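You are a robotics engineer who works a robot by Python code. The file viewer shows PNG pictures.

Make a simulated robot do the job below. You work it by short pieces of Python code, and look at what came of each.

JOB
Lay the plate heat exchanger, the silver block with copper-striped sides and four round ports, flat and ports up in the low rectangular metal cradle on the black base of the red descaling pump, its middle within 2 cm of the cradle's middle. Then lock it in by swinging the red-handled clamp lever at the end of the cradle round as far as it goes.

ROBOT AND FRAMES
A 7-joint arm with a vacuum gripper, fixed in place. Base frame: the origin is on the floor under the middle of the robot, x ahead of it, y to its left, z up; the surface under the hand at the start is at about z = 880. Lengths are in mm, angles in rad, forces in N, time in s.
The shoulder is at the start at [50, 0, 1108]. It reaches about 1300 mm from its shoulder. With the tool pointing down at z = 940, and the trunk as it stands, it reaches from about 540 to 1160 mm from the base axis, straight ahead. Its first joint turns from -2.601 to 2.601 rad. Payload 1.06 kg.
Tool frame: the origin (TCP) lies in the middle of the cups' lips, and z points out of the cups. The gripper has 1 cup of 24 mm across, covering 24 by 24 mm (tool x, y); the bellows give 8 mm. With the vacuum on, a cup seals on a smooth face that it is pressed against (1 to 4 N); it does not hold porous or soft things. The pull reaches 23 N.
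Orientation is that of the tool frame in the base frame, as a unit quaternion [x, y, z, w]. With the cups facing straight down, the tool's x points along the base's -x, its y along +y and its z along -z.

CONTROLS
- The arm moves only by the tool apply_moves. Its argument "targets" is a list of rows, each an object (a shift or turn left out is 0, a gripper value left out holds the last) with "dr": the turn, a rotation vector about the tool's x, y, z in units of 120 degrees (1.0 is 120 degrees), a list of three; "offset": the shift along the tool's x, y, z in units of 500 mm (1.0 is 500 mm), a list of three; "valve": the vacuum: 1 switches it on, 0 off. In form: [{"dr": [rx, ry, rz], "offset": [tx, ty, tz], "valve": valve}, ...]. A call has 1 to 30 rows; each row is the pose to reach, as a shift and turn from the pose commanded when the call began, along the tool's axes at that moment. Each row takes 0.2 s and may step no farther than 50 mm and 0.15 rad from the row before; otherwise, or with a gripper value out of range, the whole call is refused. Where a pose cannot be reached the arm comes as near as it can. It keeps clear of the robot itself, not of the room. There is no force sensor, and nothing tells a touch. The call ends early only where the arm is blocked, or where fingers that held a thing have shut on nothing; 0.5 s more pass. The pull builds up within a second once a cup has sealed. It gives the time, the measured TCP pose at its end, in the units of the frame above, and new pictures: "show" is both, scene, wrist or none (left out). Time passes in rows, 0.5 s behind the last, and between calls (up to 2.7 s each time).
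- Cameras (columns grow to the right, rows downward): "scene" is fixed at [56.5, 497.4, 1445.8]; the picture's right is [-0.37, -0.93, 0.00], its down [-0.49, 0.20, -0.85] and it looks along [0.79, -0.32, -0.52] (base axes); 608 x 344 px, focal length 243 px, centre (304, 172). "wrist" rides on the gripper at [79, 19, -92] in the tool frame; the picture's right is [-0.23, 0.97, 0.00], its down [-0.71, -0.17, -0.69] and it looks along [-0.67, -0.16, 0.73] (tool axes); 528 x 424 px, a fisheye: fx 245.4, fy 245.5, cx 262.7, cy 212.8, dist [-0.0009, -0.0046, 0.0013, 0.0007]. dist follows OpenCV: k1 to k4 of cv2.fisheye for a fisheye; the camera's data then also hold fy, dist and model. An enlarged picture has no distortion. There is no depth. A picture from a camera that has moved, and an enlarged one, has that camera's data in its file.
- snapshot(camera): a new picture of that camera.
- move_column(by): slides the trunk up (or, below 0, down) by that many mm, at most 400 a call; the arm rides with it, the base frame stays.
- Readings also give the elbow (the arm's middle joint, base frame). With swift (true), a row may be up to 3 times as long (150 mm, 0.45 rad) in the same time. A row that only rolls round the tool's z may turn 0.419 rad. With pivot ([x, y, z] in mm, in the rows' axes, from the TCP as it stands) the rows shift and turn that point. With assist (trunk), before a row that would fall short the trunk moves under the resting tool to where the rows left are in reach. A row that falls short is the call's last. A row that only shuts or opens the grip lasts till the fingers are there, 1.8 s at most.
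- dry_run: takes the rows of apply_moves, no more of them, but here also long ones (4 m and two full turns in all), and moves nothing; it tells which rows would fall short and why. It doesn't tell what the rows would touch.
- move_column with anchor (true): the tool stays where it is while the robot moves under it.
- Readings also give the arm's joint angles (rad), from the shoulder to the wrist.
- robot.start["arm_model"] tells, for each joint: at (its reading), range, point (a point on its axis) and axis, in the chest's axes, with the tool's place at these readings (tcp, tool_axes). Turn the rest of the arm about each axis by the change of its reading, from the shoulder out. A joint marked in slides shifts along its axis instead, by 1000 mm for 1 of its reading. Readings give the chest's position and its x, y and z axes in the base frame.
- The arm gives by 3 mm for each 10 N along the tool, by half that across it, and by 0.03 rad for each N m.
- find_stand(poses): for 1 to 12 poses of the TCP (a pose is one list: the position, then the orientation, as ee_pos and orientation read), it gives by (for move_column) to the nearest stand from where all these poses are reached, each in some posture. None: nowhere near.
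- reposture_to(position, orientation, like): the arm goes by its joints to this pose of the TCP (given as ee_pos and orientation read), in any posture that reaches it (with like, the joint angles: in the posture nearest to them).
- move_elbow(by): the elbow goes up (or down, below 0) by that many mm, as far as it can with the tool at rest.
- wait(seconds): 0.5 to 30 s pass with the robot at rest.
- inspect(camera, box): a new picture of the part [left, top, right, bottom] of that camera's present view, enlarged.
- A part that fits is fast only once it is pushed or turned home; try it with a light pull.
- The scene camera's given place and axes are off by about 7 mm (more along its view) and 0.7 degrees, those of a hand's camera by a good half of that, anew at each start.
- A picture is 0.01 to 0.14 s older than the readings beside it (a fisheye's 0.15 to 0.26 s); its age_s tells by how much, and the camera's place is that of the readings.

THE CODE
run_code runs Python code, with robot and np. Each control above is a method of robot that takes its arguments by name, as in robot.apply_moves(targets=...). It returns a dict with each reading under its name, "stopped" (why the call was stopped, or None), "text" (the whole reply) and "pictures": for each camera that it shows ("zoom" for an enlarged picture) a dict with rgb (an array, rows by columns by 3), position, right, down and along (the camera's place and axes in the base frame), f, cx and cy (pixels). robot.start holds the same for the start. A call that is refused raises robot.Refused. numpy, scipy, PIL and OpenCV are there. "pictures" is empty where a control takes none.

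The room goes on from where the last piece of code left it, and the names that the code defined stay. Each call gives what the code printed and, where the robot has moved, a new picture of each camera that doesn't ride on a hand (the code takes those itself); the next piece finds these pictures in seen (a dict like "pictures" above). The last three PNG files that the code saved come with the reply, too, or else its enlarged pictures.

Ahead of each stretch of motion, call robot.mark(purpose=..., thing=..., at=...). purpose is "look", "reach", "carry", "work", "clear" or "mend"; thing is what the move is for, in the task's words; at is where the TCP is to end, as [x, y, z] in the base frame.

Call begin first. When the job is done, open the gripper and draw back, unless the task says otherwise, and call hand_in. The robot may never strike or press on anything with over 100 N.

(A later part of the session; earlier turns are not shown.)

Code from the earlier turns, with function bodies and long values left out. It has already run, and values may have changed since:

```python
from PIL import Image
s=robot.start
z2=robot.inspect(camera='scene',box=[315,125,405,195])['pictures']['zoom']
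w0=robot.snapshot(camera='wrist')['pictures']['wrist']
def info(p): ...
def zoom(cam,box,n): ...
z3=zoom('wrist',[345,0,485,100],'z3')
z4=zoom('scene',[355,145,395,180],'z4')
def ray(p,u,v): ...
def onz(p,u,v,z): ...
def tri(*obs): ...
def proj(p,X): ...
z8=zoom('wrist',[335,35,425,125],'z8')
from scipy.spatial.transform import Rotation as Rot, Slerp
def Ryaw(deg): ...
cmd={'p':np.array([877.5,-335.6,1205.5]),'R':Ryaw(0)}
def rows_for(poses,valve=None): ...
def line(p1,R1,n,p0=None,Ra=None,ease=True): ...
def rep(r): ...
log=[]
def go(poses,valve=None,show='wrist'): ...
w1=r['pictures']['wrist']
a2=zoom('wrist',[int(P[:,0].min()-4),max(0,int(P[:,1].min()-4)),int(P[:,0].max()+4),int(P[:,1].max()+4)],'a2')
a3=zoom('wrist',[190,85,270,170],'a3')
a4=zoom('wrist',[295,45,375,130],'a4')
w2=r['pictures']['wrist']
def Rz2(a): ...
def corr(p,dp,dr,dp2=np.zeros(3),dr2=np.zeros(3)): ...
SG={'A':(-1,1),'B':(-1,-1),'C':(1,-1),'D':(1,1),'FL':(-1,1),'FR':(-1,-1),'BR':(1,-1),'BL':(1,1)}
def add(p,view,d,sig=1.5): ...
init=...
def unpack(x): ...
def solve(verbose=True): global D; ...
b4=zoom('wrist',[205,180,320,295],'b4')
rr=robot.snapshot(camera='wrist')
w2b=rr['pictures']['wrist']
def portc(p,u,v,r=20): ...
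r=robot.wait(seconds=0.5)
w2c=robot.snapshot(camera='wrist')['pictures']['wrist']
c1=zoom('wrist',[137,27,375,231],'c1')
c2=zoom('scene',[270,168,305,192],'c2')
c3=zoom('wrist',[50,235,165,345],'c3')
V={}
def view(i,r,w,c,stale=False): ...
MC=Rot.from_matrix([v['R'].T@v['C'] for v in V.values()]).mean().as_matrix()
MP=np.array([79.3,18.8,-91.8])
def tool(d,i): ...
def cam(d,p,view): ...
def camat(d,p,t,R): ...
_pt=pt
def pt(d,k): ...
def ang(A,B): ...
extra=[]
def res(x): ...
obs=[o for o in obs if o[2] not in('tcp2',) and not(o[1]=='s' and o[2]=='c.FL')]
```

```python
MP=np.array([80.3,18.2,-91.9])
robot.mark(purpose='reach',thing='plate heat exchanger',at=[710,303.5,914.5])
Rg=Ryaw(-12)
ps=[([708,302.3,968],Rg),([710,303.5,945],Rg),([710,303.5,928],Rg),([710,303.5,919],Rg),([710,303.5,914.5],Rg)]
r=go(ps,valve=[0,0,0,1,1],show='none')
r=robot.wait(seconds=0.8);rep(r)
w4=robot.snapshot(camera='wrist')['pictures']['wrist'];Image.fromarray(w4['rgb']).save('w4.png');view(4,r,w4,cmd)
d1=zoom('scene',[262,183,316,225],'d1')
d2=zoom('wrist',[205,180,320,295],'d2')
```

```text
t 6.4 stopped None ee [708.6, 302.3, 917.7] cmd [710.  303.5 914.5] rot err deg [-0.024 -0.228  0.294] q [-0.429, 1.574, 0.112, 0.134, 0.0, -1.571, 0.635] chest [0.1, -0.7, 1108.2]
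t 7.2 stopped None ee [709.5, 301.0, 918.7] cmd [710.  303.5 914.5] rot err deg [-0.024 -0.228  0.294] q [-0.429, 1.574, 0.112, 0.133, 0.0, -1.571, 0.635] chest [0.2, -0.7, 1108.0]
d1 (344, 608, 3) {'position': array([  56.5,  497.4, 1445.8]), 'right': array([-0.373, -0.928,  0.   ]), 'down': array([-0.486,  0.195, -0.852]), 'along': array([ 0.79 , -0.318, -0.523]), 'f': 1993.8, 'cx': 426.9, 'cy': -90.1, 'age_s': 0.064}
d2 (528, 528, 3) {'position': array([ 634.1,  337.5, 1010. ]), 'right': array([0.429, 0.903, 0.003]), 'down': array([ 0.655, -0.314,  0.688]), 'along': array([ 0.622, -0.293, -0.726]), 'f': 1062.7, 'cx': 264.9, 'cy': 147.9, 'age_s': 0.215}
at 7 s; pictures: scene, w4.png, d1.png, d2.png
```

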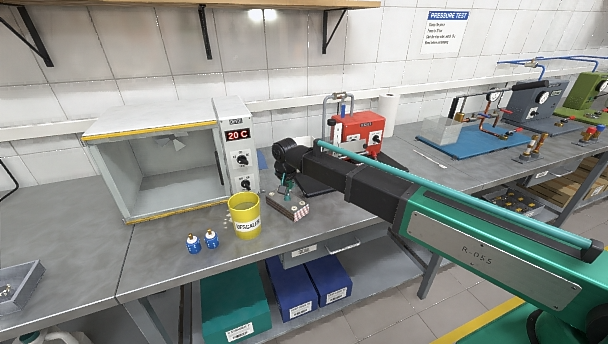

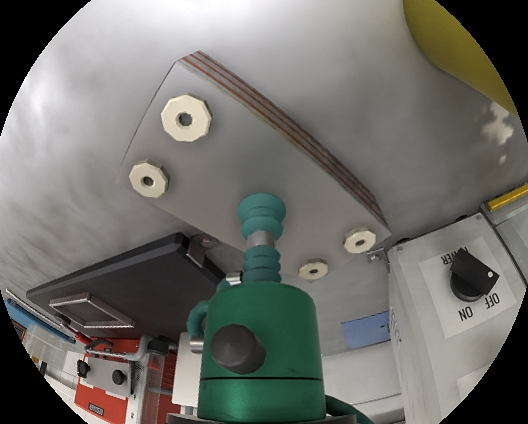

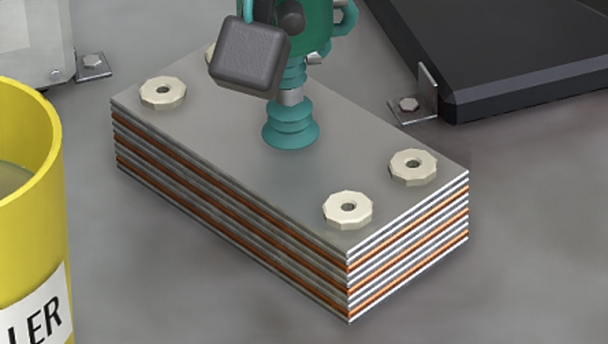

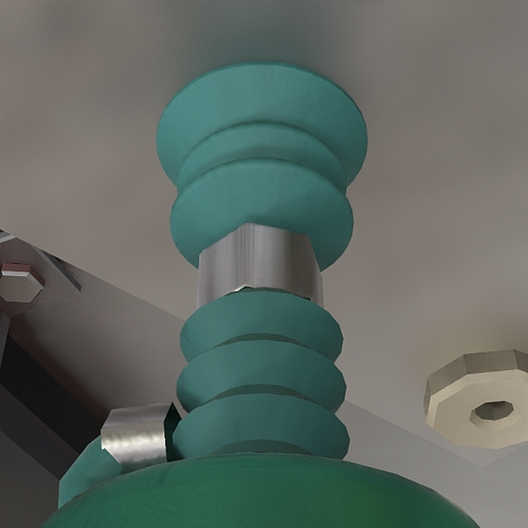

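```python
cw1=cam(D,w1,1)
print('tank',[onz(cw1,*q,898) for q in [(393,137),(457,122)]],'pipe',onz(cw1,376,127,930))
robot.mark(purpose='carry',thing='plate heat exchanger',at=[801.5,-51.5,937])
r=go([([710,303,921],Rg),([710,303,935],Rg),([710,302,955],Rg),([711,299,972],Rg)],valve=1)
w5=r['pictures']['wrist']
pa=np.array([portc(w4,*q,r=30) for q in [(186,118),(149,179),(360,241)]])
pb=np.array([portc(w5,*q,r=30) for q in [(186,118),(149,179),(360,241)]])
print(pa,pb)
Image.fromarray(w5['rgb']).save('w5.png')
held=np.all(np.isfinite(pb)) and np.abs(pa-pb).max()<14
print('held',held)
if held:
    p0=cmd['p'].copy();P1=np.array([718,200,990.]);P2=np.array([750,-30,985.]);P3=np.array([797,-51,964.])
    ps=[];n=16
    for i in range(1,n+1):
        u=i/n;t=0.25*u+0.75*u*u*(3-2*u)
        p=(1-t)**3*p0+3*t*(1-t)**2*P1+3*t*t*(1-t)*P2+t**3*P3
        a=min(1,u/0.8);a=a*a*(3-2*a)
        ps.append((p,Ryaw(-12+65.35*a)))
    r=go(ps,valve=1,show='none')
    r=robot.wait(seconds=0.5);rep(r)
    w6=robot.snapshot(camera='wrist')['pictures']['wrist'];Image.fromarray(w6['rgb']).save('w6.png');view(6,r,w6,cmd)
    e1=zoom('scene',[328,142,392,186],'e1')
```

```text
tank [array([893.561,  85.132, 898.   ]), array([898.58 , 204.882, 898.   ])] pipe [852.077  51.099 930.   ]
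t 8.6 stopped None ee [710.1, 298.7, 972.5] cmd [711. 299. 972.] rot err deg [-0.126 -0.102  0.294] q [-0.424, 1.651, 0.112, 0.134, 0.0, -1.649, 0.632] chest [1.0, -0.3, 1108.0]
[[184.561 117.583]
 [141.508 171.115]
 [357.6   234.5  ]] [[185.464 116.765]
 [148.169 173.965]
 [359.852 240.236]]
held True
t 12.3 stopped None ee [796.2, -51.7, 963.8] cmd [797. -51. 964.] rot err deg [ 0.102  0.308 -0.271] q [0.07, 1.637, 0.126, 0.145, 0.002, -1.639, -0.998] chest [1.0, -0.6, 1108.0]
t 12.8 stopped None ee [796.1, -51.6, 963.9] cmd [797. -51. 964.] rot err deg [ 0.102  0.308 -0.271] q [0.07, 1.637, 0.126, 0.145, 0.002, -1.639, -0.998] chest [1.0, -0.6, 1108.0]
e1 (344, 608, 3) {'position': array([  56.5,  497.4, 1445.8]), 'right': array([-0.373, -0.928,  0.   ]), 'down': array([-0.486,  0.195, -0.852]), 'along': array([ 0.79 , -0.318, -0.523]), 'f': 1903.2, 'cx': -133.8, 'cy': 234.5, 'age_s': 0.094}
at 13 s; pictures: scene, w5.png, w6.png, e1.png
```

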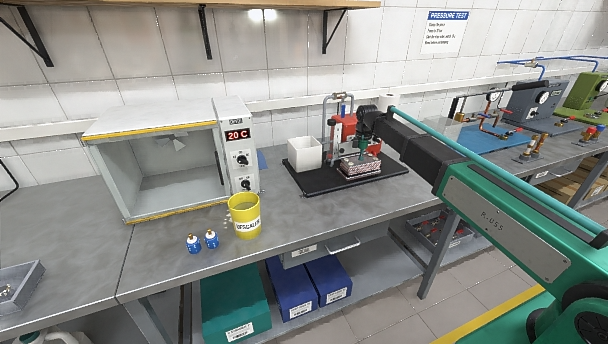

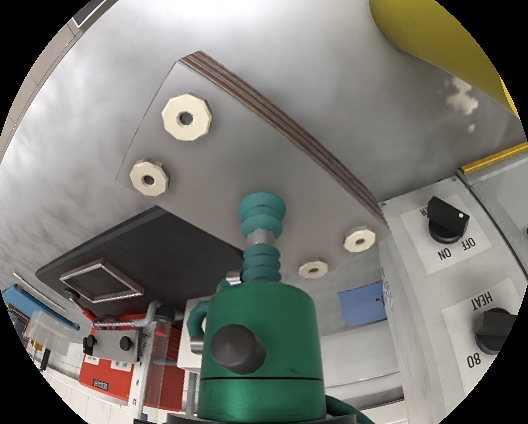

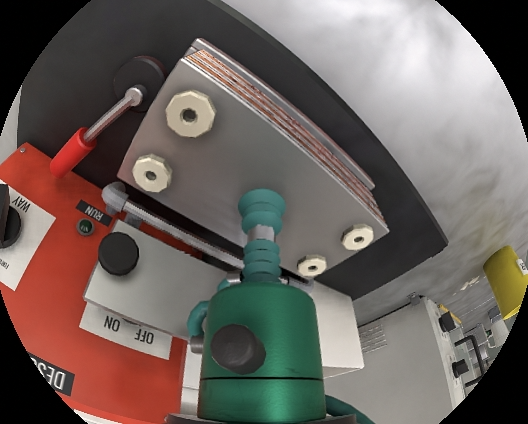

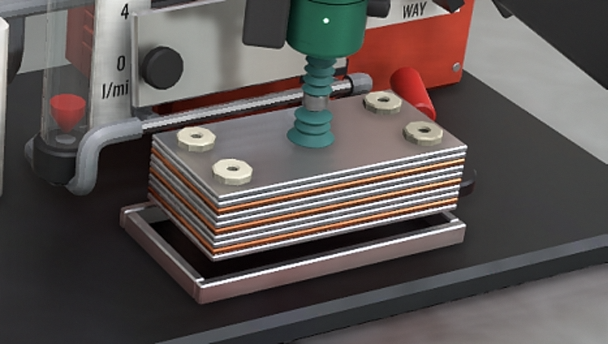

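```python
e2=zoom('wrist',[105,30,235,200],'e2')
e3=zoom('wrist',[285,165,400,290],'e3')
e4=zoom('scene',[333,150,387,183],'e4')
```

```text
e2 (528, 528, 3) {'position': array([ 732.9, -102.7, 1056. ]), 'right': array([-0.637,  0.771,  0.004]), 'down': array([0.564, 0.462, 0.684]), 'along': array([ 0.526,  0.438, -0.729]), 'f': 482.8, 'cx': 530.0, 'cy': 553.2, 'age_s': 0.212}
e3 (528, 528, 3) {'position': array([ 732.9, -102.7, 1056. ]), 'right': array([-0.637,  0.771,  0.004]), 'down': array([0.564, 0.462, 0.684]), 'along': array([ 0.526,  0.438, -0.729]), 'f': 897.7, 'cx': -70.0, 'cy': 198.5, 'age_s': 0.212}
e4 (344, 608, 3) {'position': array([  56.5,  497.4, 1445.8]), 'right': array([-0.373, -0.928,  0.   ]), 'down': array([-0.486,  0.195, -0.852]), 'along': array([ 0.79 , -0.318, -0.523]), 'f': 2537.6, 'cx': -279.8, 'cy': 229.3, 'age_s': 0.094}
at 13 s; pictures: e2.png, e3.png, e4.png
```

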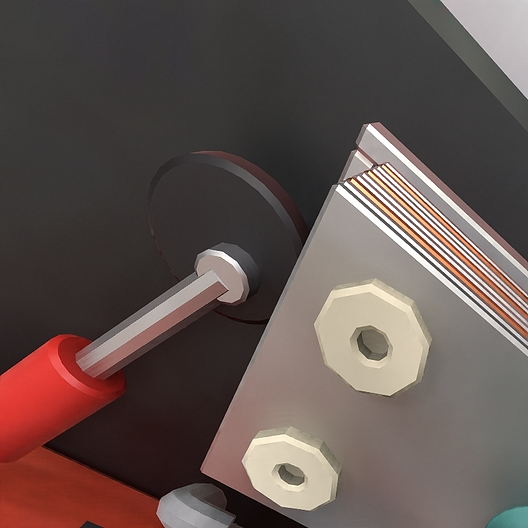

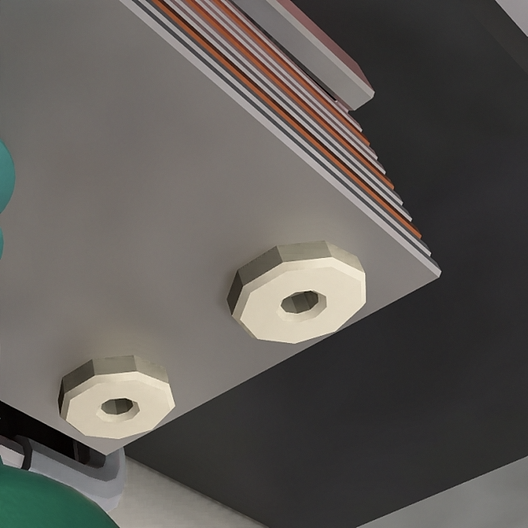

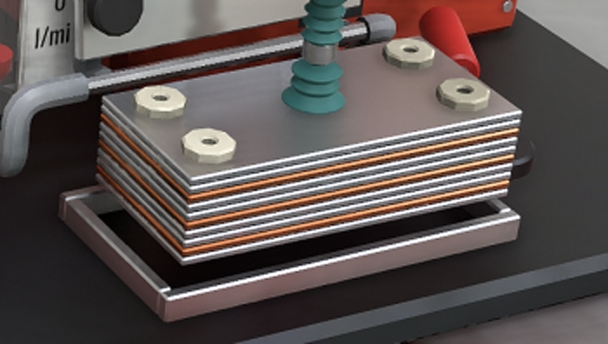

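```python
_pt2=pt
def pt(d,k):
    if k[0]=='h' and ':' in k:
        n,k2=k.split(':');t,c=k2.split('.');sx,sy=SG[c];e=d['ex'];h=d[n]
        loc={'p':[sx*d['po'][0],sy*d['po'][1],e[7]],'e':[sx*e[3]/2,sy*e[4]/2,0],'b':[sx*e[3]/2,sy*e[4]/2,e[6]-e[5]]}[t]
        return h[:3]+Rot.from_rotvec(np.radians(h[3:])).as_matrix()@Rz2(90)@loc
    return _pt2(d,k)
init['h6']=np.array([797,-51,963,0,0,0.])
add(e2,6,{'h6:e.A':(335,184),'h6:e.B':(200,471),'h6:b.A':(387,163),'h6:p.A':(371,344),'h6:p.B':(290,474),'c.FR':(365,124),'piv':(221,276)},1.5)
add(e3,6,{'h6:e.D':(441,275),'h6:e.C':(106,455),'h6:p.D':(300,304),'h6:p.C':(116,408),'c.FL':(375,96)},2)
add(e4,'s',{'h6:e.C':(102,96),'h6:e.D':(190,185),'h6:e.A':(522,110),'h6:b.D':(184,266),'h6:b.A':(508,194),'h6:b.C':(96,177),'c.BL':(59,194),'c.FL':(163,298),'c.FR':(521,216)},2)
add(e4,'s',{'h6:p.C':(161,99),'h6:p.D':(208.5,143),'h6:p.B':(409.5,49.5),'h6:p.A':(464.5,90)},1.2)
solve()
for c in 'ABCD': print(c,pt(D,'h6:b.'+c))
for c in ('FR','BR','BL','FL'): print(c,pt(D,'c.'+c))
zc=D['cr'][5]
ca3,ca4=cam(D,a3,1),cam(D,a4,1)
print('inner',onz(ca3,154,161,zc-.5),onz(ca3,317,454,zc-.5),onz(ca4,285,450,zc-.5),onz(ca4,237,144,zc-.5))
ce=cam(D,e4,'s');FL=pt(D,'c.FL')
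print([(h,proj(ce,FL-[0,0,h])) for h in (10,12,14)])
```

```text
sp [-0.625 -2.784 -3.613] +- [2.075 2.2   2.119]
sr [-0.01  -0.202  0.079] +- [0.136 0.127 0.085]
wp [ 1.571 -0.233 -3.93 ] +- [0.357 0.359 0.817]
wr [ 0.245 -0.009 -0.09 ] +- [0.119 0.114 0.091]
ex [709.743 304.631  24.679 148.929  71.371 919.678 881.659   4.3  ] +- [0.707 0.529 0.131 0.433 0.317 0.797 0.874 0.239]
cr [799.934 -48.909   0.019  86.929 166.155 911.369] +- [0.644 0.509 0.141 0.392 0.478 0.702]
piv [ 798.705 -141.603  930.896] +- [0.726 0.565 0.912]
way [ 881.58  -192.602 1000.458] +- [0.81  0.708 0.936]
bolt1 [751.284 231.536 885.987] +- [1.303 0.896 1.545]
bolt2 [844.093 359.909 883.307] +- [2.476 0.688 2.138]
np0 [-0.171  0.284  0.158] +- [0.464 0.475 0.468]
nr0 [-0.022  0.009  0.077] +- [0.074 0.079 0.076]
np1 [ 2.327 -5.429  3.292] +- [0.927 1.011 0.921]
nr1 [-0.085 -0.059 -0.07 ] +- [0.234 0.239 0.152]
np2 [ 0.924 -6.5    2.135] +- [0.554 0.601 0.656]
nr2 [-0.011  0.029  0.015] +- [0.206 0.193 0.137]
po [58.03  19.012] +- [0.177 0.107]
np3 [-0.265 -0.093  1.04 ] +- [0.461 0.48  0.438]
nr3 [ 0.064  0.021 -0.055] +- [0.075 0.078 0.072]
np4 [ 0.07   1.484 -1.134] +- [0.495 0.497 0.494]
nr4 [ 0.024  0.003 -0.054] +- [0.084 0.084 0.084]
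np6 [-0.314  0.678 -0.363] +- [0.413 0.467 0.399]
nr6 [-0.068 -0.094  0.079] +- [0.08  0.082 0.077]
h6 [794.143 -49.149 961.608  -0.168   0.138  -1.217] +- [0.593 0.443 0.654 0.188 0.269 0.159]
cost 110.389692773761 189
0 c.FR [ 5.305 -2.223]
0 piv [-1.611  2.833]
3 c.BR [ 2.203 -0.523]
3 piv [-0.942  1.964]
6 c.FR [-1.974 -0.511]
s h6:e.D [ 1.327 -4.82 ]
s c.FL [2.79  2.001]
A [ 756.791 -122.949  923.895]
B [ 828.146 -124.465  923.726]
C [831.31   24.43  923.284]
D [759.955  25.946 923.453]
FR [ 756.497 -132.001  911.369]
BR [ 843.426 -131.972  911.369]
BL [843.371  34.183 911.369]
FL [756.442  34.154 911.369]
inner [ 762.11  -125.835  910.869] [ 837.767 -126.454  910.869] [838.057  28.368 910.869] [762.144  28.552 910.869]
[(10, array([163.508, 321.496])), (12, array([163.055, 325.768])), (14, array([162.602, 330.031]))]
at 13 s; pictures: none, as the robot has not moved
```

```python
Rp=Ryaw(53.35+1.22)
robot.mark(purpose='carry',thing='plate heat exchanger',at=[802.8,-50.7,939.5])
r=go(line([802.8,-50.7,955],Rp,3),valve=1,show='none')
r=robot.wait(seconds=0.5);rep(r)
w7=robot.snapshot(camera='wrist')['pictures']['wrist'];view(7,r,w7,cmd)
f2=zoom('wrist',[105,30,235,200],'f2')
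f3=zoom('wrist',[285,165,400,290],'f3')
f4=zoom('scene',[333,150,387,183],'f4')
```

```text
t 13.8 stopped None ee [802.4, -51.8, 954.0] cmd [802.8 -50.7 955. ] rot err deg [0.049 0.154 0.098] q [0.068, 1.623, 0.127, 0.148, 0.002, -1.625, -1.023] chest [0.9, -0.6, 1108.0]
t 14.3 stopped None ee [802.5, -51.7, 954.0] cmd [802.8 -50.7 955. ] rot err deg [ 0.151  0.207 -0.056] q [0.068, 1.623, 0.127, 0.148, 0.002, -1.625, -1.023] chest [1.1, -0.6, 1108.0]
f2 (528, 528, 3) {'position': array([ 740.4, -105.1, 1046.5]), 'right': array([-0.657,  0.753,  0.004]), 'down': array([0.551, 0.477, 0.684]), 'along': array([ 0.514,  0.452, -0.729]), 'f': 482.8, 'cx': 530.0, 'cy': 553.2, 'age_s': 0.213}
f3 (528, 528, 3) {'position': array([ 740.4, -105.1, 1046.5]), 'right': array([-0.657,  0.753,  0.004]), 'down': array([0.551, 0.477, 0.684]), 'along': array([ 0.514,  0.452, -0.729]), 'f': 897.7, 'cx': -70.0, 'cy': 198.5, 'age_s': 0.213}
f4 (344, 608, 3) {'position': array([  56.5,  497.4, 1445.8]), 'right': array([-0.373, -0.928,  0.   ]), 'down': array([-0.486,  0.195, -0.852]), 'along': array([ 0.79 , -0.318, -0.523]), 'f': 2537.6, 'cx': -279.8, 'cy': 229.3, 'age_s': 0.062}
at 14 s; pictures: scene, f2.png, f3.png, f4.png
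```

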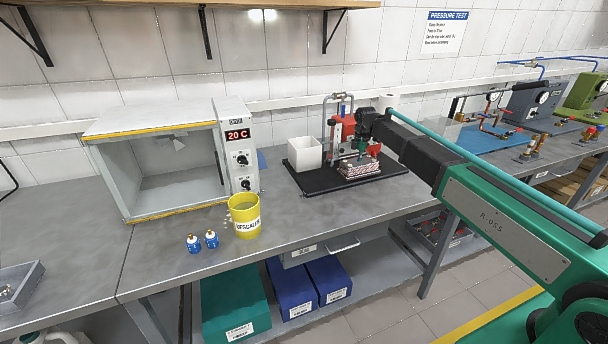

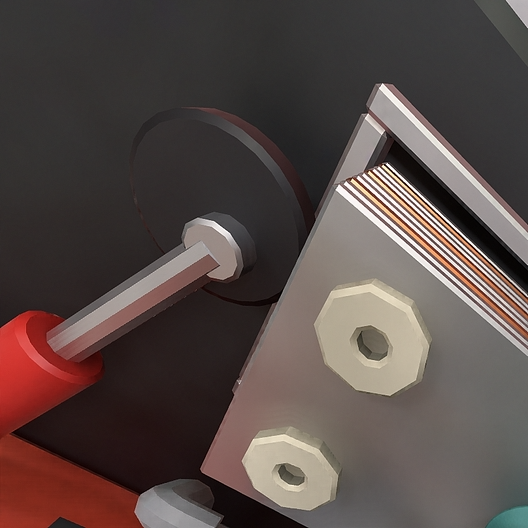

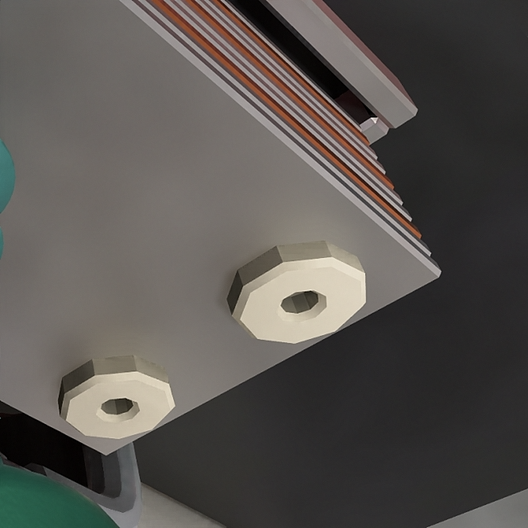

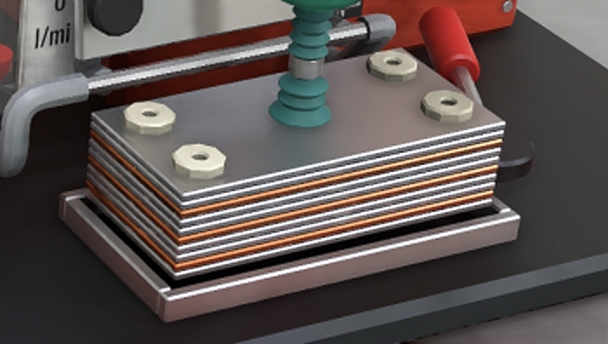

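```python
init['h7']=np.array([800,-49,953,0,0,0.])
add(f2,7,{'h7:e.A':(335,184),'h7:e.B':(200,471),'h7:b.A':(387,163),'h7:p.A':(371,344),'h7:p.B':(290,474),'c.FR':(377,84),'piv':(210.5,249)},1.5)
add(f3,7,{'h7:e.D':(441,275),'h7:e.C':(106,455),'h7:p.D':(300,304),'h7:p.C':(116,408),'c.FL':(418,114)},2)
add(f4,'s',{'h7:e.C':(92,113),'h7:e.D':(181,197),'h7:e.A':(505,121),'h7:b.D':(175,281),'h7:b.A':(493,203),'h7:b.C':(87,191)},2)
add(f4,'s',{'h7:p.C':(150,114),'h7:p.D':(199.5,158),'h7:p.B':(392.5,62),'h7:p.A':(448,102.5)},1.2)
solve(False)
for c in 'ABCD': print(c,pt(D,'h7:b.'+c))
zc=D['cr'][5];print('inner',onz(cam(D,f2,7),386,131,zc-.5),onz(cam(D,f3,7),377,119,zc-.5))
print('offset',np.mean([pt(D,'h7:b.'+c) for c in 'ABCD'],0)[:2]-D['cr'][:2])
```

```text
sp [-0.599 -3.372 -3.751] +- [2.011 2.125 2.074]
sr [-0.042 -0.199  0.08 ] +- [0.13  0.122 0.083]
wp [ 1.652 -0.116 -3.713] +- [0.35  0.343 0.752]
wr [ 0.3   -0.042 -0.106] +- [0.111 0.11  0.089]
ex [709.787 304.545  24.674 148.937  71.293 919.693 881.746   4.316] +- [0.661 0.512 0.13  0.374 0.27  0.742 0.801 0.187]
cr [799.769 -48.908   0.013  86.953 165.985 911.378] +- [0.548 0.447 0.128 0.386 0.452 0.642]
piv [ 798.66  -141.862  930.95 ] +- [0.64  0.495 0.87 ]
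way [ 881.485 -192.666 1000.404] +- [0.764 0.682 0.906]
bolt1 [751.251 231.471 886.046] +- [1.276 0.881 1.517]
bolt2 [844.196 359.795 883.185] +- [2.441 0.668 2.104]
np0 [-0.188  0.314  0.187] +- [0.457 0.471 0.463]
nr0 [-0.01   0.011  0.079] +- [0.073 0.078 0.075]
np1 [ 2.242 -5.408  3.475] +- [0.907 1.002 0.857]
nr1 [-0.081 -0.066 -0.063] +- [0.234 0.238 0.145]
np2 [ 0.903 -6.526  2.309] +- [0.549 0.599 0.642]
nr2 [-0.007  0.006  0.016] +- [0.206 0.192 0.136]
po [58.01  19.007] +- [0.152 0.094]
np3 [-0.267 -0.123  1.179] +- [0.455 0.478 0.425]
nr3 [ 0.061  0.009 -0.065] +- [0.074 0.078 0.071]
np4 [ 0.07   1.484 -1.134] +- [0.495 0.497 0.494]
nr4 [ 0.024  0.003 -0.054] +- [0.084 0.084 0.084]
np6 [-0.504  0.558 -0.187] +- [0.341 0.356 0.349]
nr6 [-0.06  -0.09   0.071] +- [0.077 0.081 0.074]
h6 [794.034 -49.191 961.642  -0.203   0.146  -1.24 ] +- [0.521 0.404 0.605 0.184 0.266 0.156]
np7 [-0.109  1.002  0.084] +- [0.341 0.361 0.349]
nr7 [-0.063 -0.045  0.114] +- [0.078 0.082 0.074]
h7 [800.83  -48.866 952.012  -0.131   0.152   0.227] +- [0.519 0.406 0.606 0.184 0.266 0.156]
cost 131.7026979371365 236
A [ 765.379 -123.562  914.332]
B [ 836.672 -123.279  914.142]
C [836.08   25.656 913.801]
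D [764.788  25.374 913.991]
inner [ 761.487 -126.713  910.878] [761.979  29.595 910.878]
offset [ 0.961 -0.045]
at 14 s; pictures: none, as the robot has not moved
```

```python
r=go([([802.1,-50.7,951],Rp),([802.1,-50.7,945],Rp),([802.1,-50.7,941.5],Rp),([802.1,-50.7,939.8],Rp)],valve=1,show='none')
w8=robot.snapshot(camera='wrist')['pictures']['wrist'];view(8,r,w8,cmd)
g2=zoom('wrist',[20,25,235,215],'g2')
g3=zoom('wrist',[205,180,320,295],'g3')
g4=zoom('scene',[333,150,387,183],'g4')
```

```text
t 15.2 stopped None ee [802.3, -51.2, 941.0] cmd [802.1 -50.7 939.8] rot err deg [ 0.151  0.207 -0.056] q [0.07, 1.606, 0.127, 0.147, 0.002, -1.607, -1.023] chest [0.8, -0.6, 1108.1]
g2 (528, 528, 3) {'position': array([ 739.1, -105.4, 1033.6]), 'right': array([-0.658,  0.753,  0.003]), 'down': array([0.55 , 0.478, 0.685]), 'along': array([ 0.514,  0.452, -0.729]), 'f': 244.7, 'cx': 524.4, 'cy': 524.4, 'age_s': 0.22}
g3 (528, 528, 3) {'position': array([ 739.1, -105.4, 1033.6]), 'right': array([-0.658,  0.753,  0.003]), 'down': array([0.55 , 0.478, 0.685]), 'along': array([ 0.514,  0.452, -0.729]), 'f': 1062.7, 'cx': 264.9, 'cy': 147.9, 'age_s': 0.22}
g4 (344, 608, 3) {'position': array([  56.5,  497.4, 1445.8]), 'right': array([-0.373, -0.928,  0.   ]), 'down': array([-0.486,  0.195, -0.852]), 'along': array([ 0.79 , -0.318, -0.523]), 'f': 2537.6, 'cx': -279.8, 'cy': 229.3, 'age_s': 0.069}
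at 15 s; pictures: scene, g2.png, g3.png, g4.png
```

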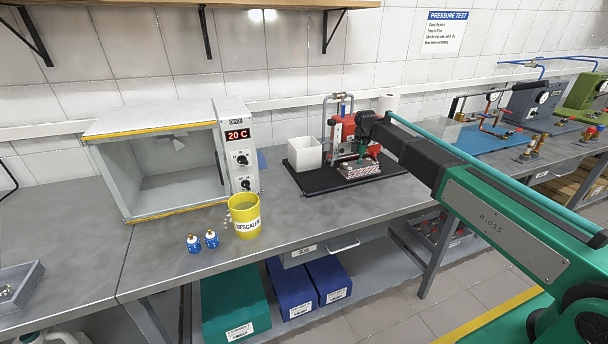

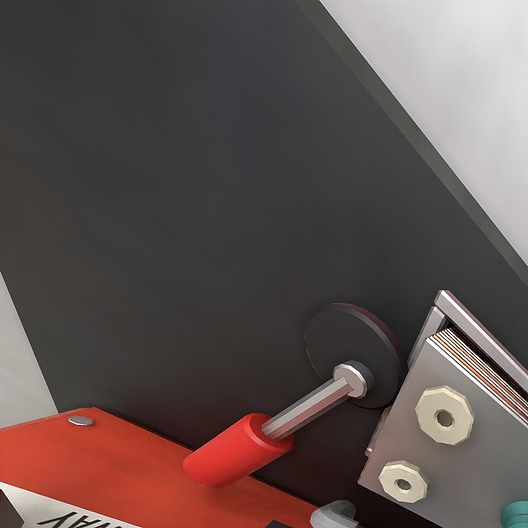

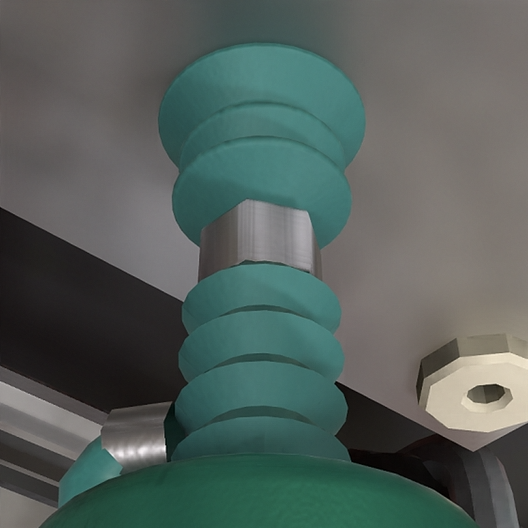

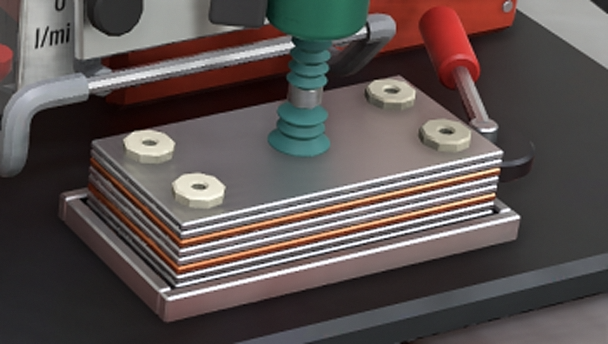

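```python
C=lambda p,v:cam(D,p,v)
print('hstart',tri((C(f2,7),62,351),(C(a2,1),269,341),(C(z8,0),192,177),(C(z4,'s'),303,115),(C(c3,3),254,274)))
print('hend',tri((C(a2,1),286,469),(C(z8,0),128,322),(C(z4,'s'),284,70)))
print('shaft end',tri((C(f2,7),209,255),(C(a2,1),246,179),(C(c3,3),201,247)))
def circ(P):
    P=np.array(P)[:,:2];A=np.c_[2*P,np.ones(len(P))];x=np.linalg.lstsq(A,(P**2).sum(1),rcond=None)[0];return x[:2],np.sqrt(x[2]+x[:2]@x[:2])
for z in (919,921,923):
    print(z,circ([onz(C(a3,1),*q,z) for q in [(77,340),(88,305),(140,281),(200,297),(237,355),(222,405),(195,423),(145,424),(95,390)]]),
      circ([onz(C(f2,7),*q,z) for q in [(131,170),(143,123),(180,107),(240,127),(290,190),(270,302),(240,302),(150,240)]]),
      circ([onz(C(z4,'s'),*q,z) for q in [(293,186),(373,188),(333,207)]]))
print('piv',D['piv'])
poly=np.array([(274,313),(283,300),(300,287),(320,279),(340,274),(360,277),(372,283)],float)
pp=np.concatenate([np.linspace(poly[i],poly[i+1],15) for i in range(len(poly)-1)])
for q in [(345,167),(320,178),(300,197),(280,228),(267,258),(260,295),(253,338)]:
    b=min((tri((C(z8,0),*q),(C(c3,3),*u)) for u in pp),key=lambda t:t[1][0]);print(q,b)
print('rod end',tri((C(a2,1),385,375),(C(f2,7),150,507),(C(z4,'s'),233,73)))
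print('plateTR',tri((C(z2,'s'),331,68),(C(z3,0),166,409),(C(w6,6),83,299)))
print('plateBR',tri((C(w6,6),117,220),(C(z4,'s'),211,55)))
print('knobR',tri((C(z2,'s'),330,104),(C(z3,0),171,364),(C(w6,6),118,254)))
print('pump screw',tri((C(z4,'s'),348,56),(C(g2,8),81,421)))
h1=zoom('scene',[345,100,400,165],'h1')
```

```text
hstart (array([ 845.316, -163.114,  928.545]), [0.7, 0.5, 0.6, 0.5, 1.1])
hend (array([ 888.588, -183.287,  928.531]), [0.7, 0.3, 0.6])
shaft end (array([ 799.795, -142.459,  929.855]), [0.9, 0.3, 1.2])
919 (array([ 797.036, -145.63 ]), np.float64(17.999117251195624)) (array([ 797.034, -146.016]), np.float64(17.91905139177649)) (array([ 797.757, -146.343]), np.float64(17.657089257331467))
921 (array([ 796.356, -144.796]), np.float64(17.86765732264968)) (array([ 796.128, -145.403]), np.float64(17.64275228468935)) (array([ 794.965, -143.917]), np.float64(17.590663826534602))
923 (array([ 795.676, -143.961]), np.float64(17.73619739409912)) (array([ 795.222, -144.79 ]), np.float64(17.366453177603738)) (array([ 792.172, -141.491]), np.float64(17.52423839571724))
piv [ 798.66  -141.862  930.95 ]
(345, 167) (array([ 851.393, -120.554,  953.46 ]), [0.0, 0.0])
(320, 178) (array([ 853.772, -125.083,  947.403]), [0.2, 0.2])
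(300, 197) (array([ 857.127, -132.488,  950.188]), [0.0, 0.0])
(280, 228) (array([ 869.184, -127.219,  929.433]), [0.0, 0.0])
(267, 258) (array([ 880.05 , -126.577,  922.119]), [0.1, 0.1])
(260, 295) (array([ 893.932, -125.251,  919.007]), [0.2, 0.2])
(253, 338) (array([ 908.954, -125.994,  919.476]), [1.0, 1.0])
rod end (array([ 855.525, -128.956,  952.198]), [1.1, 0.5, 1.1])
plateTR (array([ 869.424, -114.807, 1015.266]), [0.4, 0.9, 1.2])
plateBR (array([ 856.742, -114.361,  964.645]), [0.8, 0.8])
knobR (array([ 847.379, -104.522,  991.13 ]), [1.2, 1.4, 0.7])
Traceback (most recent call last):
  File "code21", line 20, in <module>
    print('pump screw',tri((C(z4,'s'),348,56),(C(g2,8),81,421)))
                                               ~^^^^^^
  File "code21", line 1, in <lambda>
    C=lambda p,v:cam(D,p,v)
                 ~~~^^^^^^^
  File "code13", line 12, in cam
    t,R=tool(d,view);return camat(d,p,t,R)
        ~~~~^^^^^^^^
  File "code13", line 9, in tool
    v=V[i];return v['ee']+d['np%s'%i],Rot.from_rotvec(np.radians(d['nr%s'%i])).as_matrix()@v['R']
                          ~^^^^^^^^^^
KeyError: 'np8'
at 15 s; pictures: none, as the robot has not moved
```

```python
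D['np8']=np.zeros(3);D['nr8']=np.zeros(3)
print('pump screw',tri((C(z4,'s'),348,56),(C(g2,8),81,421)))
t3,R3=tool(D,3)
for n,a,b in [('ferrule',(339,85),(136,437))]:
    X,e=tri((C(c2,'s'),*a),(C(b4,3),*b));print(n,R3.T@(X-t3),e)
for a,b in [((405,20),(193,325)),((385,35),(203,308))]:
    X,e=tri((C(c2,'s'),*a),(C(w2c,3),*b));print('loop',R3.T@(X-t3),e)
h1=zoom('scene',[335,105,400,165],'h1')
h2=zoom('wrist',[175,255,345,423],'h2')
print([onz(C(z8,0),*q,1000) for q in [(92,346),(196,345),(190,405),(92,410)]])
```

```text
pump screw (array([ 912.029, -240.079,  913.839]), [0.1, 0.1])
ferrule [  2.577 -11.014 -41.618] [0.1, 0.1]
loop [  6.207 -25.361 -61.588] [1.9, 1.9]
loop [  5.403 -21.525 -55.82 ] [0.3, 0.3]
h1 (344, 608, 3) {'position': array([  56.5,  497.4, 1445.8]), 'right': array([-0.373, -0.928,  0.   ]), 'down': array([-0.486,  0.195, -0.852]), 'along': array([ 0.79 , -0.318, -0.523]), 'f': 1395.7, 'cx': -60.1, 'cy': 384.1, 'age_s': 0.069}
h2 (528, 528, 3) {'position': array([ 739.1, -105.4, 1033.6]), 'right': array([-0.658,  0.753,  0.003]), 'down': array([0.55 , 0.478, 0.685]), 'along': array([ 0.514,  0.452, -0.729]), 'f': 495.6, 'cx': 272.6, 'cy': -86.2, 'age_s': 0.22}
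[array([ 874.803, -220.174, 1000.   ]), array([ 883.127, -184.523, 1000.   ]), array([ 902.902, -183.948, 1000.   ]), array([ 896.099, -219.173, 1000.   ])]
at 15 s; pictures: h1.png, h2.png
```

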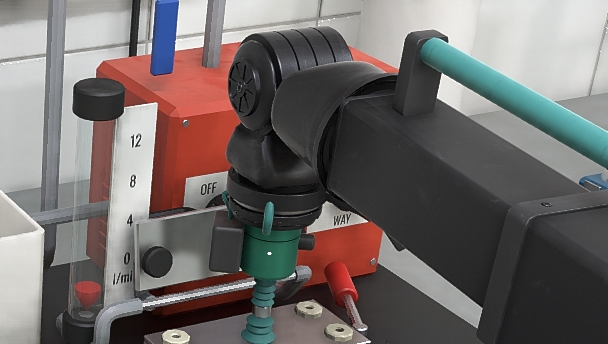

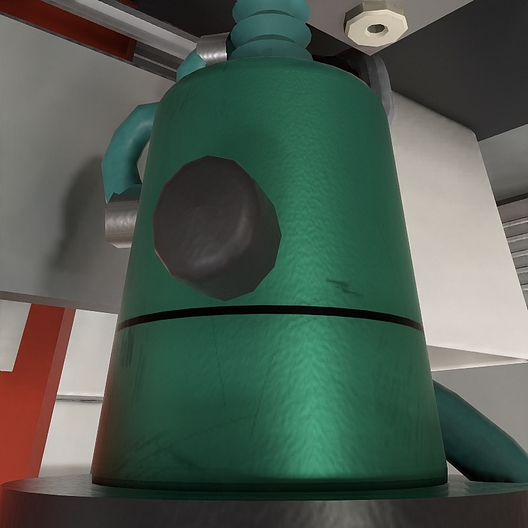

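```python
def ring(r,hs,n=24): return np.array([[r*np.cos(a),r*np.sin(a),-h] for h in hs for a in np.linspace(0,2*np.pi,n,endpoint=False)])
def sph(c,r):
    g=np.random.RandomState(0).randn(200,3);return np.array(c)+r*g/np.linalg.norm(g,axis=1)[:,None]
def boxp(a,b): return np.array([[x,y,z] for x in np.linspace(a[0],b[0],4) for y in np.linspace(a[1],b[1],4) for z in np.linspace(a[2],b[2],5)])
TP={'cup':np.r_[ring(12,np.arange(0,19,2)),ring(9,np.arange(20,49,4))],
    'body':np.r_[ring(16,[47]),ring(24,np.arange(47,95,4)),boxp((-16,24,-97),(16,47,-52)),boxp((0,-32,-82),(10,-20,-52)),boxp((24,-8,-83),(42,8,-66))],
    'up':np.r_[ring(37,np.arange(94,165,7)),sph((0,0,-193),58),sph((88,20,-100),27)]}
def dcap(P,a,b,r):
    a=np.array(a,float);b=np.array(b,float);t=np.clip((P-a)@(b-a)/((b-a)@(b-a)),0,1);return np.linalg.norm(P-a-t[:,None]*(b-a),axis=1)-r
def dbox(P,a,b):
    q=np.maximum(np.array(a)-P,P-np.array(b));return np.linalg.norm(np.maximum(q,0),axis=1)+np.minimum(q.max(1),0)
PV=np.array([798.7,-141.9,928.5])
def U(a): return np.array([np.cos(np.radians(a)),np.sin(np.radians(a)),0])
def clear(p,R,la=-24.7):
    P=np.concatenate(list(TP.values()))@R.T+p
    hose=[(853,30,953),(853,-126,953),(858,-128,945),(869,-127,930),(880,-127,922),(912,-126,919)]
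    return {k:round(float(v.min()),1) for k,v in {'hose':np.min([dcap(P,hose[i],hose[i+1],6.5) for i in range(5)],0),
     'plate':np.minimum(dbox(P,(855,-115,950),(875,22,1016)),dcap(P,(850,-104,991),(858,-104,989),13)),
     'way':dbox(P,(878,-218,968),(912,-178,1008)),'pump':dbox(P,(910,-248,900),(1060,0,1095)),
     'ex':dbox(P,(764,-125,900),(837,26,944)),'rim':dbox(P,(756,-132,900),(843.5,34,911.5)),'base':P[:,2]-901,
     'handle':dcap(P,PV+51*U(la),PV+100*U(la),9),'shaft':dcap(P,PV,PV+51*U(la),4)}.items()}
def Rlean(yaw,tilt,az):
    ax=np.cross([0,0,1],U(az));return Rot.from_rotvec(ax*np.radians(tilt)).as_matrix()@Ryaw(yaw)
out=[]
for yaw in (15,35,54):
 for tilt in (15,20,25,30):
  for az in (170,180,190,200,215):
   R=Rlean(yaw,tilt,az)
   for rr_ in (60,68,76,84):
    for off in (22,24,26,28):
      p=PV+rr_*U(-24.7)+off*U(65.3);p[2]=918
      c=clear(p,R);m=min(c['hose'],c['handle']+3,c['plate']-3,c['way']-5,c['pump']-3,c['ex'],c['rim'],c['base'])
      out.append((m,yaw,tilt,az,rr_,off,p,c))
out.sort(key=lambda t:-t[0])
for o in out[:14]: print(o)
for o in [o for o in out if o[1]==54][:4]: print(o)
```

```text
(2.7, 35, 25, 200, 68, 26, array([ 871.343, -146.694,  918.   ]), {'hose': 2.7, 'plate': 8.9, 'way': 9.7, 'pump': 27.7, 'ex': 9.5, 'rim': 20.0, 'base': 11.9, 'handle': 0.5, 'shaft': 8.8})
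(2.6, 54, 25, 190, 68, 24, array([ 870.507, -148.511,  918.   ]), {'hose': 3.5, 'plate': 11.7, 'way': 8.0, 'pump': 28.6, 'ex': 6.7, 'rim': 20.1, 'base': 11.9, 'handle': -0.4, 'shaft': 7.4})
(2.5, 35, 25, 190, 68, 24, array([ 870.507, -148.511,  918.   ]), {'hose': 3.3, 'plate': 9.2, 'way': 12.0, 'pump': 28.6, 'ex': 6.6, 'rim': 20.1, 'base': 11.9, 'handle': -0.5, 'shaft': 7.4})
(2.5, 35, 30, 200, 68, 26, array([ 871.343, -146.694,  918.   ]), {'hose': 3.0, 'plate': 14.2, 'way': 13.8, 'pump': 28.1, 'ex': 5.2, 'rim': 19.8, 'base': 11.0, 'handle': -0.5, 'shaft': 7.9})
(2.5, 54, 30, 200, 68, 26, array([ 871.343, -146.694,  918.   ]), {'hose': 2.9, 'plate': 17.0, 'way': 8.0, 'pump': 28.1, 'ex': 6.9, 'rim': 19.9, 'base': 11.0, 'handle': -0.5, 'shaft': 7.9})
(2.3, 35, 20, 200, 60, 24, array([ 863.239, -145.168,  918.   ]), {'hose': 2.3, 'plate': 8.6, 'way': 13.6, 'pump': 35.5, 'ex': 13.4, 'rim': 12.8, 'base': 12.9, 'handle': -0.3, 'shaft': 5.2})
(2.3, 54, 20, 200, 60, 24, array([ 863.239, -145.168,  918.   ]), {'hose': 2.3, 'plate': 12.1, 'way': 9.7, 'pump': 35.4, 'ex': 12.6, 'rim': 12.7, 'base': 12.9, 'handle': -0.3, 'shaft': 5.3})
(2.2, 35, 25, 190, 68, 26, array([ 871.343, -146.694,  918.   ]), {'hose': 2.2, 'plate': 7.4, 'way': 11.2, 'pump': 27.8, 'ex': 6.6, 'rim': 19.8, 'base': 11.9, 'handle': 1.4, 'shaft': 9.2})
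(2.2, 54, 25, 190, 68, 26, array([ 871.343, -146.694,  918.   ]), {'hose': 2.2, 'plate': 9.7, 'way': 8.4, 'pump': 27.8, 'ex': 5.9, 'rim': 19.9, 'base': 11.9, 'handle': 1.5, 'shaft': 9.1})
(2.2, 54, 30, 190, 68, 26, array([ 871.343, -146.694,  918.   ]), {'hose': 2.5, 'plate': 13.1, 'way': 11.9, 'pump': 28.2, 'ex': 2.2, 'rim': 19.6, 'base': 11.0, 'handle': 0.6, 'shaft': 8.2})
(2.1, 35, 25, 190, 60, 24, array([ 863.239, -145.168,  918.   ]), {'hose': 2.1, 'plate': 12.3, 'way': 19.5, 'pump': 35.9, 'ex': 6.6, 'rim': 12.7, 'base': 11.9, 'handle': -0.5, 'shaft': 4.8})
(2.1, 54, 25, 190, 60, 24, array([ 863.239, -145.168,  918.   ]), {'hose': 2.1, 'plate': 12.0, 'way': 16.0, 'pump': 35.9, 'ex': 5.7, 'rim': 12.6, 'base': 11.9, 'handle': -0.4, 'shaft': 4.7})
(2.0, 54, 25, 170, 60, 22, array([ 862.404, -146.985,  918.   ]), {'hose': 2.0, 'plate': 5.4, 'way': 20.8, 'pump': 36.8, 'ex': 2.3, 'rim': 12.8, 'base': 11.9, 'handle': -0.3, 'shaft': 4.8})
(1.9000000000000004, 35, 25, 215, 68, 26, array([ 871.343, -146.694,  918.   ]), {'hose': 3.0, 'plate': 8.2, 'way': 6.9, 'pump': 27.5, 'ex': 14.9, 'rim': 20.1, 'base': 11.9, 'handle': -0.6, 'shaft': 8.7})
(2.6, 54, 25, 190, 68, 24, array([ 870.507, -148.511,  918.   ]), {'hose': 3.5, 'plate': 11.7, 'way': 8.0, 'pump': 28.6, 'ex': 6.7, 'rim': 20.1, 'base': 11.9, 'handle': -0.4, 'shaft': 7.4})
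(2.5, 54, 30, 200, 68, 26, array([ 871.343, -146.694,  918.   ]), {'hose': 2.9, 'plate': 17.0, 'way': 8.0, 'pump': 28.1, 'ex': 6.9, 'rim': 19.9, 'base': 11.0, 'handle': -0.5, 'shaft': 7.9})
(2.3, 54, 20, 200, 60, 24, array([ 863.239, -145.168,  918.   ]), {'hose': 2.3, 'plate': 12.1, 'way': 9.7, 'pump': 35.4, 'ex': 12.6, 'rim': 12.7, 'base': 12.9, 'handle': -0.3, 'shaft': 5.3})
(2.2, 54, 25, 190, 68, 26, array([ 871.343, -146.694,  918.   ]), {'hose': 2.2, 'plate': 9.7, 'way': 8.4, 'pump': 27.8, 'ex': 5.9, 'rim': 19.9, 'base': 11.9, 'handle': 1.5, 'shaft': 9.1})
at 15 s; pictures: none, as the robot has not moved
```

```python
out=[]
for yaw in (25,35,45):
 for tilt in (20,25,30):
  for az in (185,195,205):
   R=Rlean(yaw,tilt,az)
   for rr_ in (68,74,80,86):
    for off in (23,24.5,26):
     for z in (922,925):
      p=PV+rr_*U(-24.7)+off*U(65.3);p[2]=z
      c=clear(p,R);m=min(c['hose'],c['handle']+3,c['plate']-3,c['way']-3,c['pump']-3,c['ex'],c['rim'],c['base'])
      out.append((m,yaw,tilt,az,rr_,off,p,c))
out.sort(key=lambda t:-t[0])
for o in out[:10]: print(o)
```

```text
(4.6, 35, 30, 185, 74, 24.5, array([ 876.167, -150.564,  925.   ]), {'hose': 5.1, 'plate': 8.3, 'way': 11.5, 'pump': 23.5, 'ex': 7.4, 'rim': 27.8, 'base': 18.0, 'handle': 1.6, 'shaft': 12.0})
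(4.6, 45, 30, 185, 74, 24.5, array([ 876.167, -150.564,  925.   ]), {'hose': 5.1, 'plate': 12.8, 'way': 8.2, 'pump': 23.4, 'ex': 7.2, 'rim': 27.8, 'base': 18.0, 'handle': 1.6, 'shaft': 12.0})
(4.0, 35, 30, 195, 74, 26, array([ 876.794, -149.201,  922.   ]), {'hose': 4.0, 'plate': 9.5, 'way': 9.4, 'pump': 22.8, 'ex': 7.5, 'rim': 26.6, 'base': 15.0, 'handle': 1.2, 'shaft': 11.9})
(3.8, 35, 30, 185, 74, 24.5, array([ 876.167, -150.564,  922.   ]), {'hose': 3.8, 'plate': 9.2, 'way': 11.5, 'pump': 23.5, 'ex': 4.4, 'rim': 26.5, 'base': 15.0, 'handle': 0.8, 'shaft': 11.1})
(3.8, 35, 30, 195, 74, 24.5, array([ 876.167, -150.564,  925.   ]), {'hose': 5.2, 'plate': 9.0, 'way': 9.6, 'pump': 23.4, 'ex': 10.6, 'rim': 27.9, 'base': 18.0, 'handle': 0.8, 'shaft': 11.6})
(3.8, 35, 30, 195, 74, 26, array([ 876.794, -149.201,  925.   ]), {'hose': 3.8, 'plate': 7.8, 'way': 9.4, 'pump': 22.8, 'ex': 10.5, 'rim': 27.8, 'base': 18.0, 'handle': 2.2, 'shaft': 12.7})
(3.8, 45, 30, 185, 74, 26, array([ 876.794, -149.201,  925.   ]), {'hose': 3.8, 'plate': 11.4, 'way': 8.1, 'pump': 22.8, 'ex': 6.3, 'rim': 27.7, 'base': 18.0, 'handle': 3.0, 'shaft': 13.0})
(3.7, 35, 30, 185, 74, 26, array([ 876.794, -149.201,  925.   ]), {'hose': 3.7, 'plate': 7.1, 'way': 10.9, 'pump': 22.9, 'ex': 7.4, 'rim': 27.6, 'base': 18.0, 'handle': 3.1, 'shaft': 13.2})
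(3.7, 45, 30, 185, 74, 24.5, array([ 876.167, -150.564,  922.   ]), {'hose': 3.7, 'plate': 12.7, 'way': 8.2, 'pump': 23.4, 'ex': 5.7, 'rim': 26.5, 'base': 15.0, 'handle': 0.8, 'shaft': 11.0})
(3.6, 45, 25, 185, 68, 23, array([ 870.089, -149.419,  925.   ]), {'hose': 4.0, 'plate': 10.5, 'way': 9.9, 'pump': 29.0, 'ex': 11.0, 'rim': 22.6, 'base': 18.9, 'handle': 0.6, 'shaft': 9.1})
at 15 s; pictures: none, as the robot has not moved
```

```python
Rl=Rlean(38,28,190)
sl=Slerp([0,1],Rot.from_matrix([Rp,Rl]));S=lambda t:sl(t).as_matrix()
app=[([802,-50.7,946],Rp),([801,-53,960],S(.04)),([802,-68,972],S(.22)),([806,-94,977],S(.44)),([814,-122,977],S(.66)),([828,-145,972],S(.86)),([846,-155,963],S(.97)),([858,-155,955],Rl),([863,-154,951],Rl)]
ins=[([869,-151,943],Rl),([874,-150.2,933],Rl),([876.3,-150.3,924],Rl)]
def check(ps,las=None,p0=None,R0_=None):
    p0=cmd['p'] if p0 is None else p0;Ra=cmd['R'] if R0_ is None else R0_
    for i,(p,R) in enumerate(ps):
        cs=[clear(q,Q,-24.7 if las is None else las[i]) for q,Q in line(p,R,5,p0,Ra,False)]
        print(np.round(p,1),{k:min(c[k] for c in cs) for k in cs[0]});p0,Ra=p,R
check(app+ins)
print(robot.dry_run(targets=rows_for(app+ins))['text'])
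```

```text
[802.  -50.7 946. ] {'hose': 32.5, 'plate': 24.9, 'way': 114.7, 'pump': 56.8, 'ex': -3.0, 'rim': 29.5, 'base': 40.0, 'handle': 100.2, 'shaft': 76.3}
[801 -53 960] {'hose': 32.8, 'plate': 26.6, 'way': 113.7, 'pump': 61.0, 'ex': 4.8, 'rim': 37.3, 'base': 47.8, 'handle': 101.0, 'shaft': 77.4}
[802 -68 972] {'hose': 34.6, 'plate': 30.0, 'way': 103.5, 'pump': 72.6, 'ex': 18.0, 'rim': 50.5, 'base': 61.0, 'handle': 93.3, 'shaft': 71.5}
[806 -94 977] {'hose': 37.4, 'plate': 22.0, 'way': 87.0, 'pump': 82.3, 'ex': 27.5, 'rim': 60.0, 'base': 70.5, 'handle': 74.4, 'shaft': 55.8}
[ 814 -122  977] {'hose': 32.6, 'plate': 17.0, 'way': 69.7, 'pump': 84.6, 'ex': 29.2, 'rim': 61.7, 'base': 72.2, 'handle': 54.5, 'shaft': 43.2}
[ 828 -145  972] {'hose': 24.3, 'plate': 17.9, 'way': 48.4, 'pump': 71.0, 'ex': 27.0, 'rim': 57.0, 'base': 66.1, 'handle': 37.2, 'shaft': 34.7}
[ 846 -155  963] {'hose': 15.0, 'plate': 25.7, 'way': 28.1, 'pump': 53.3, 'ex': 25.9, 'rim': 50.3, 'base': 56.5, 'handle': 21.6, 'shaft': 25.1}
[ 858 -155  955] {'hose': 10.7, 'plate': 18.7, 'way': 21.0, 'pump': 41.4, 'ex': 25.3, 'rim': 43.0, 'base': 48.4, 'handle': 12.5, 'shaft': 17.6}
[ 863 -154  951] {'hose': 9.1, 'plate': 13.1, 'way': 19.5, 'pump': 36.4, 'ex': 26.4, 'rim': 40.0, 'base': 44.4, 'handle': 9.5, 'shaft': 15.5}
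[ 869 -151  943] {'hose': 6.2, 'plate': 6.6, 'way': 15.1, 'pump': 30.4, 'ex': 27.1, 'rim': 34.1, 'base': 36.4, 'handle': 5.4, 'shaft': 14.2}
[ 874.  -150.2  933. ] {'hose': 5.6, 'plate': 6.1, 'way': 10.1, 'pump': 25.4, 'ex': 18.0, 'rim': 29.7, 'base': 26.4, 'handle': 3.3, 'shaft': 14.3}
[ 876.3 -150.3  924. ] {'hose': 4.9, 'plate': 6.9, 'way': 7.8, 'pump': 23.1, 'ex': 9.1, 'rim': 27.6, 'base': 17.4, 'handle': 1.5, 'shaft': 12.1}
every row is in reach
at 15 s; pictures: scene
```

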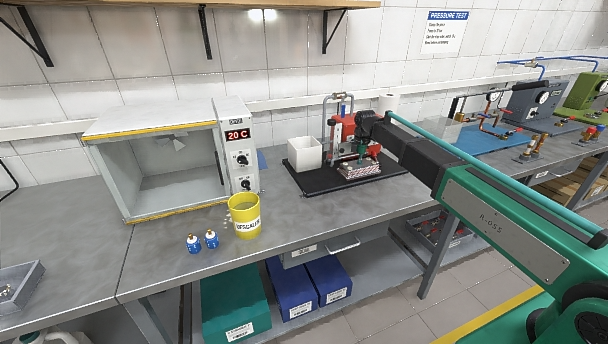

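```python
robot.mark(purpose='clear',thing='plate heat exchanger',at=[801,-53,960])
r=go([(cmd['p'],Rp)],valve=0,show='none')
r=robot.wait(seconds=0.5)
robot.mark(purpose='reach',thing='red-handled clamp lever',at=[876.3,-150.3,924])
r=go(app,valve=0,show='none')
r=robot.wait(seconds=0.5);rep(r)
w9=robot.snapshot(camera='wrist')['pictures']['wrist'];view(9,r,w9,cmd);D['np9']=np.zeros(3);D['nr9']=np.zeros(3)
Image.fromarray(w9['rgb']).save('w9.png')
i1=zoom('wrist',[150,20,360,250],'i1')
i2=zoom('scene',[333,135,397,183],'i2')
for X in (D['piv'],[845.3,-163.1,928.5],[888.6,-183.3,928.5],[853,-127,953],[880,-127,922]): print(proj(C(i1,9),X))
```

```text
t 16.0 stopped None ee [801.7, -52.2, 940.2] cmd [802.1 -50.7 939.8] rot err deg [ 0.151  0.207 -0.056] q [0.07, 1.604, 0.127, 0.147, 0.002, -1.606, -1.023] chest [0.5, -0.6, 1108.0]
t 18.7 stopped None ee [863.7, -153.5, 952.0] cmd [ 863. -154.  951.] rot err deg [0.054 0.146 0.009] q [0.23, 1.59, 0.122, 0.141, 0.206, -1.143, -0.935] chest [0.6, -0.6, 1108.0]
t 19.2 stopped None ee [863.5, -153.5, 952.3] cmd [ 863. -154.  951.] rot err deg [-0.051  0.11  -0.018] q [0.23, 1.59, 0.122, 0.141, 0.206, -1.143, -0.935] chest [0.6, -0.6, 1108.0]
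i1 (528, 528, 3) {'position': array([ 754.1, -193.6,  994.7]), 'right': array([-0.385,  0.916, -0.117]), 'down': array([0.266, 0.231, 0.936]), 'along': array([ 0.884,  0.329, -0.332]), 'f': 412.4, 'cx': 285.5, 'cy': 460.0, 'age_s': 0.199}
i2 (344, 608, 3) {'position': array([  56.5,  497.4, 1445.8]), 'right': array([-0.373, -0.928,  0.   ]), 'down': array([-0.486,  0.195, -0.852]), 'along': array([ 0.79 , -0.318, -0.523]), 'f': 1744.6, 'cx': -133.2, 'cy': 265.2, 'age_s': 0.082}
[477.709 271.301]
[287.731 347.61 ]
[189.08  391.357]
[376.476 465.923]
[339.773 409.16 ]
at 19 s; pictures: scene, w9.png, i1.png, i2.png
```

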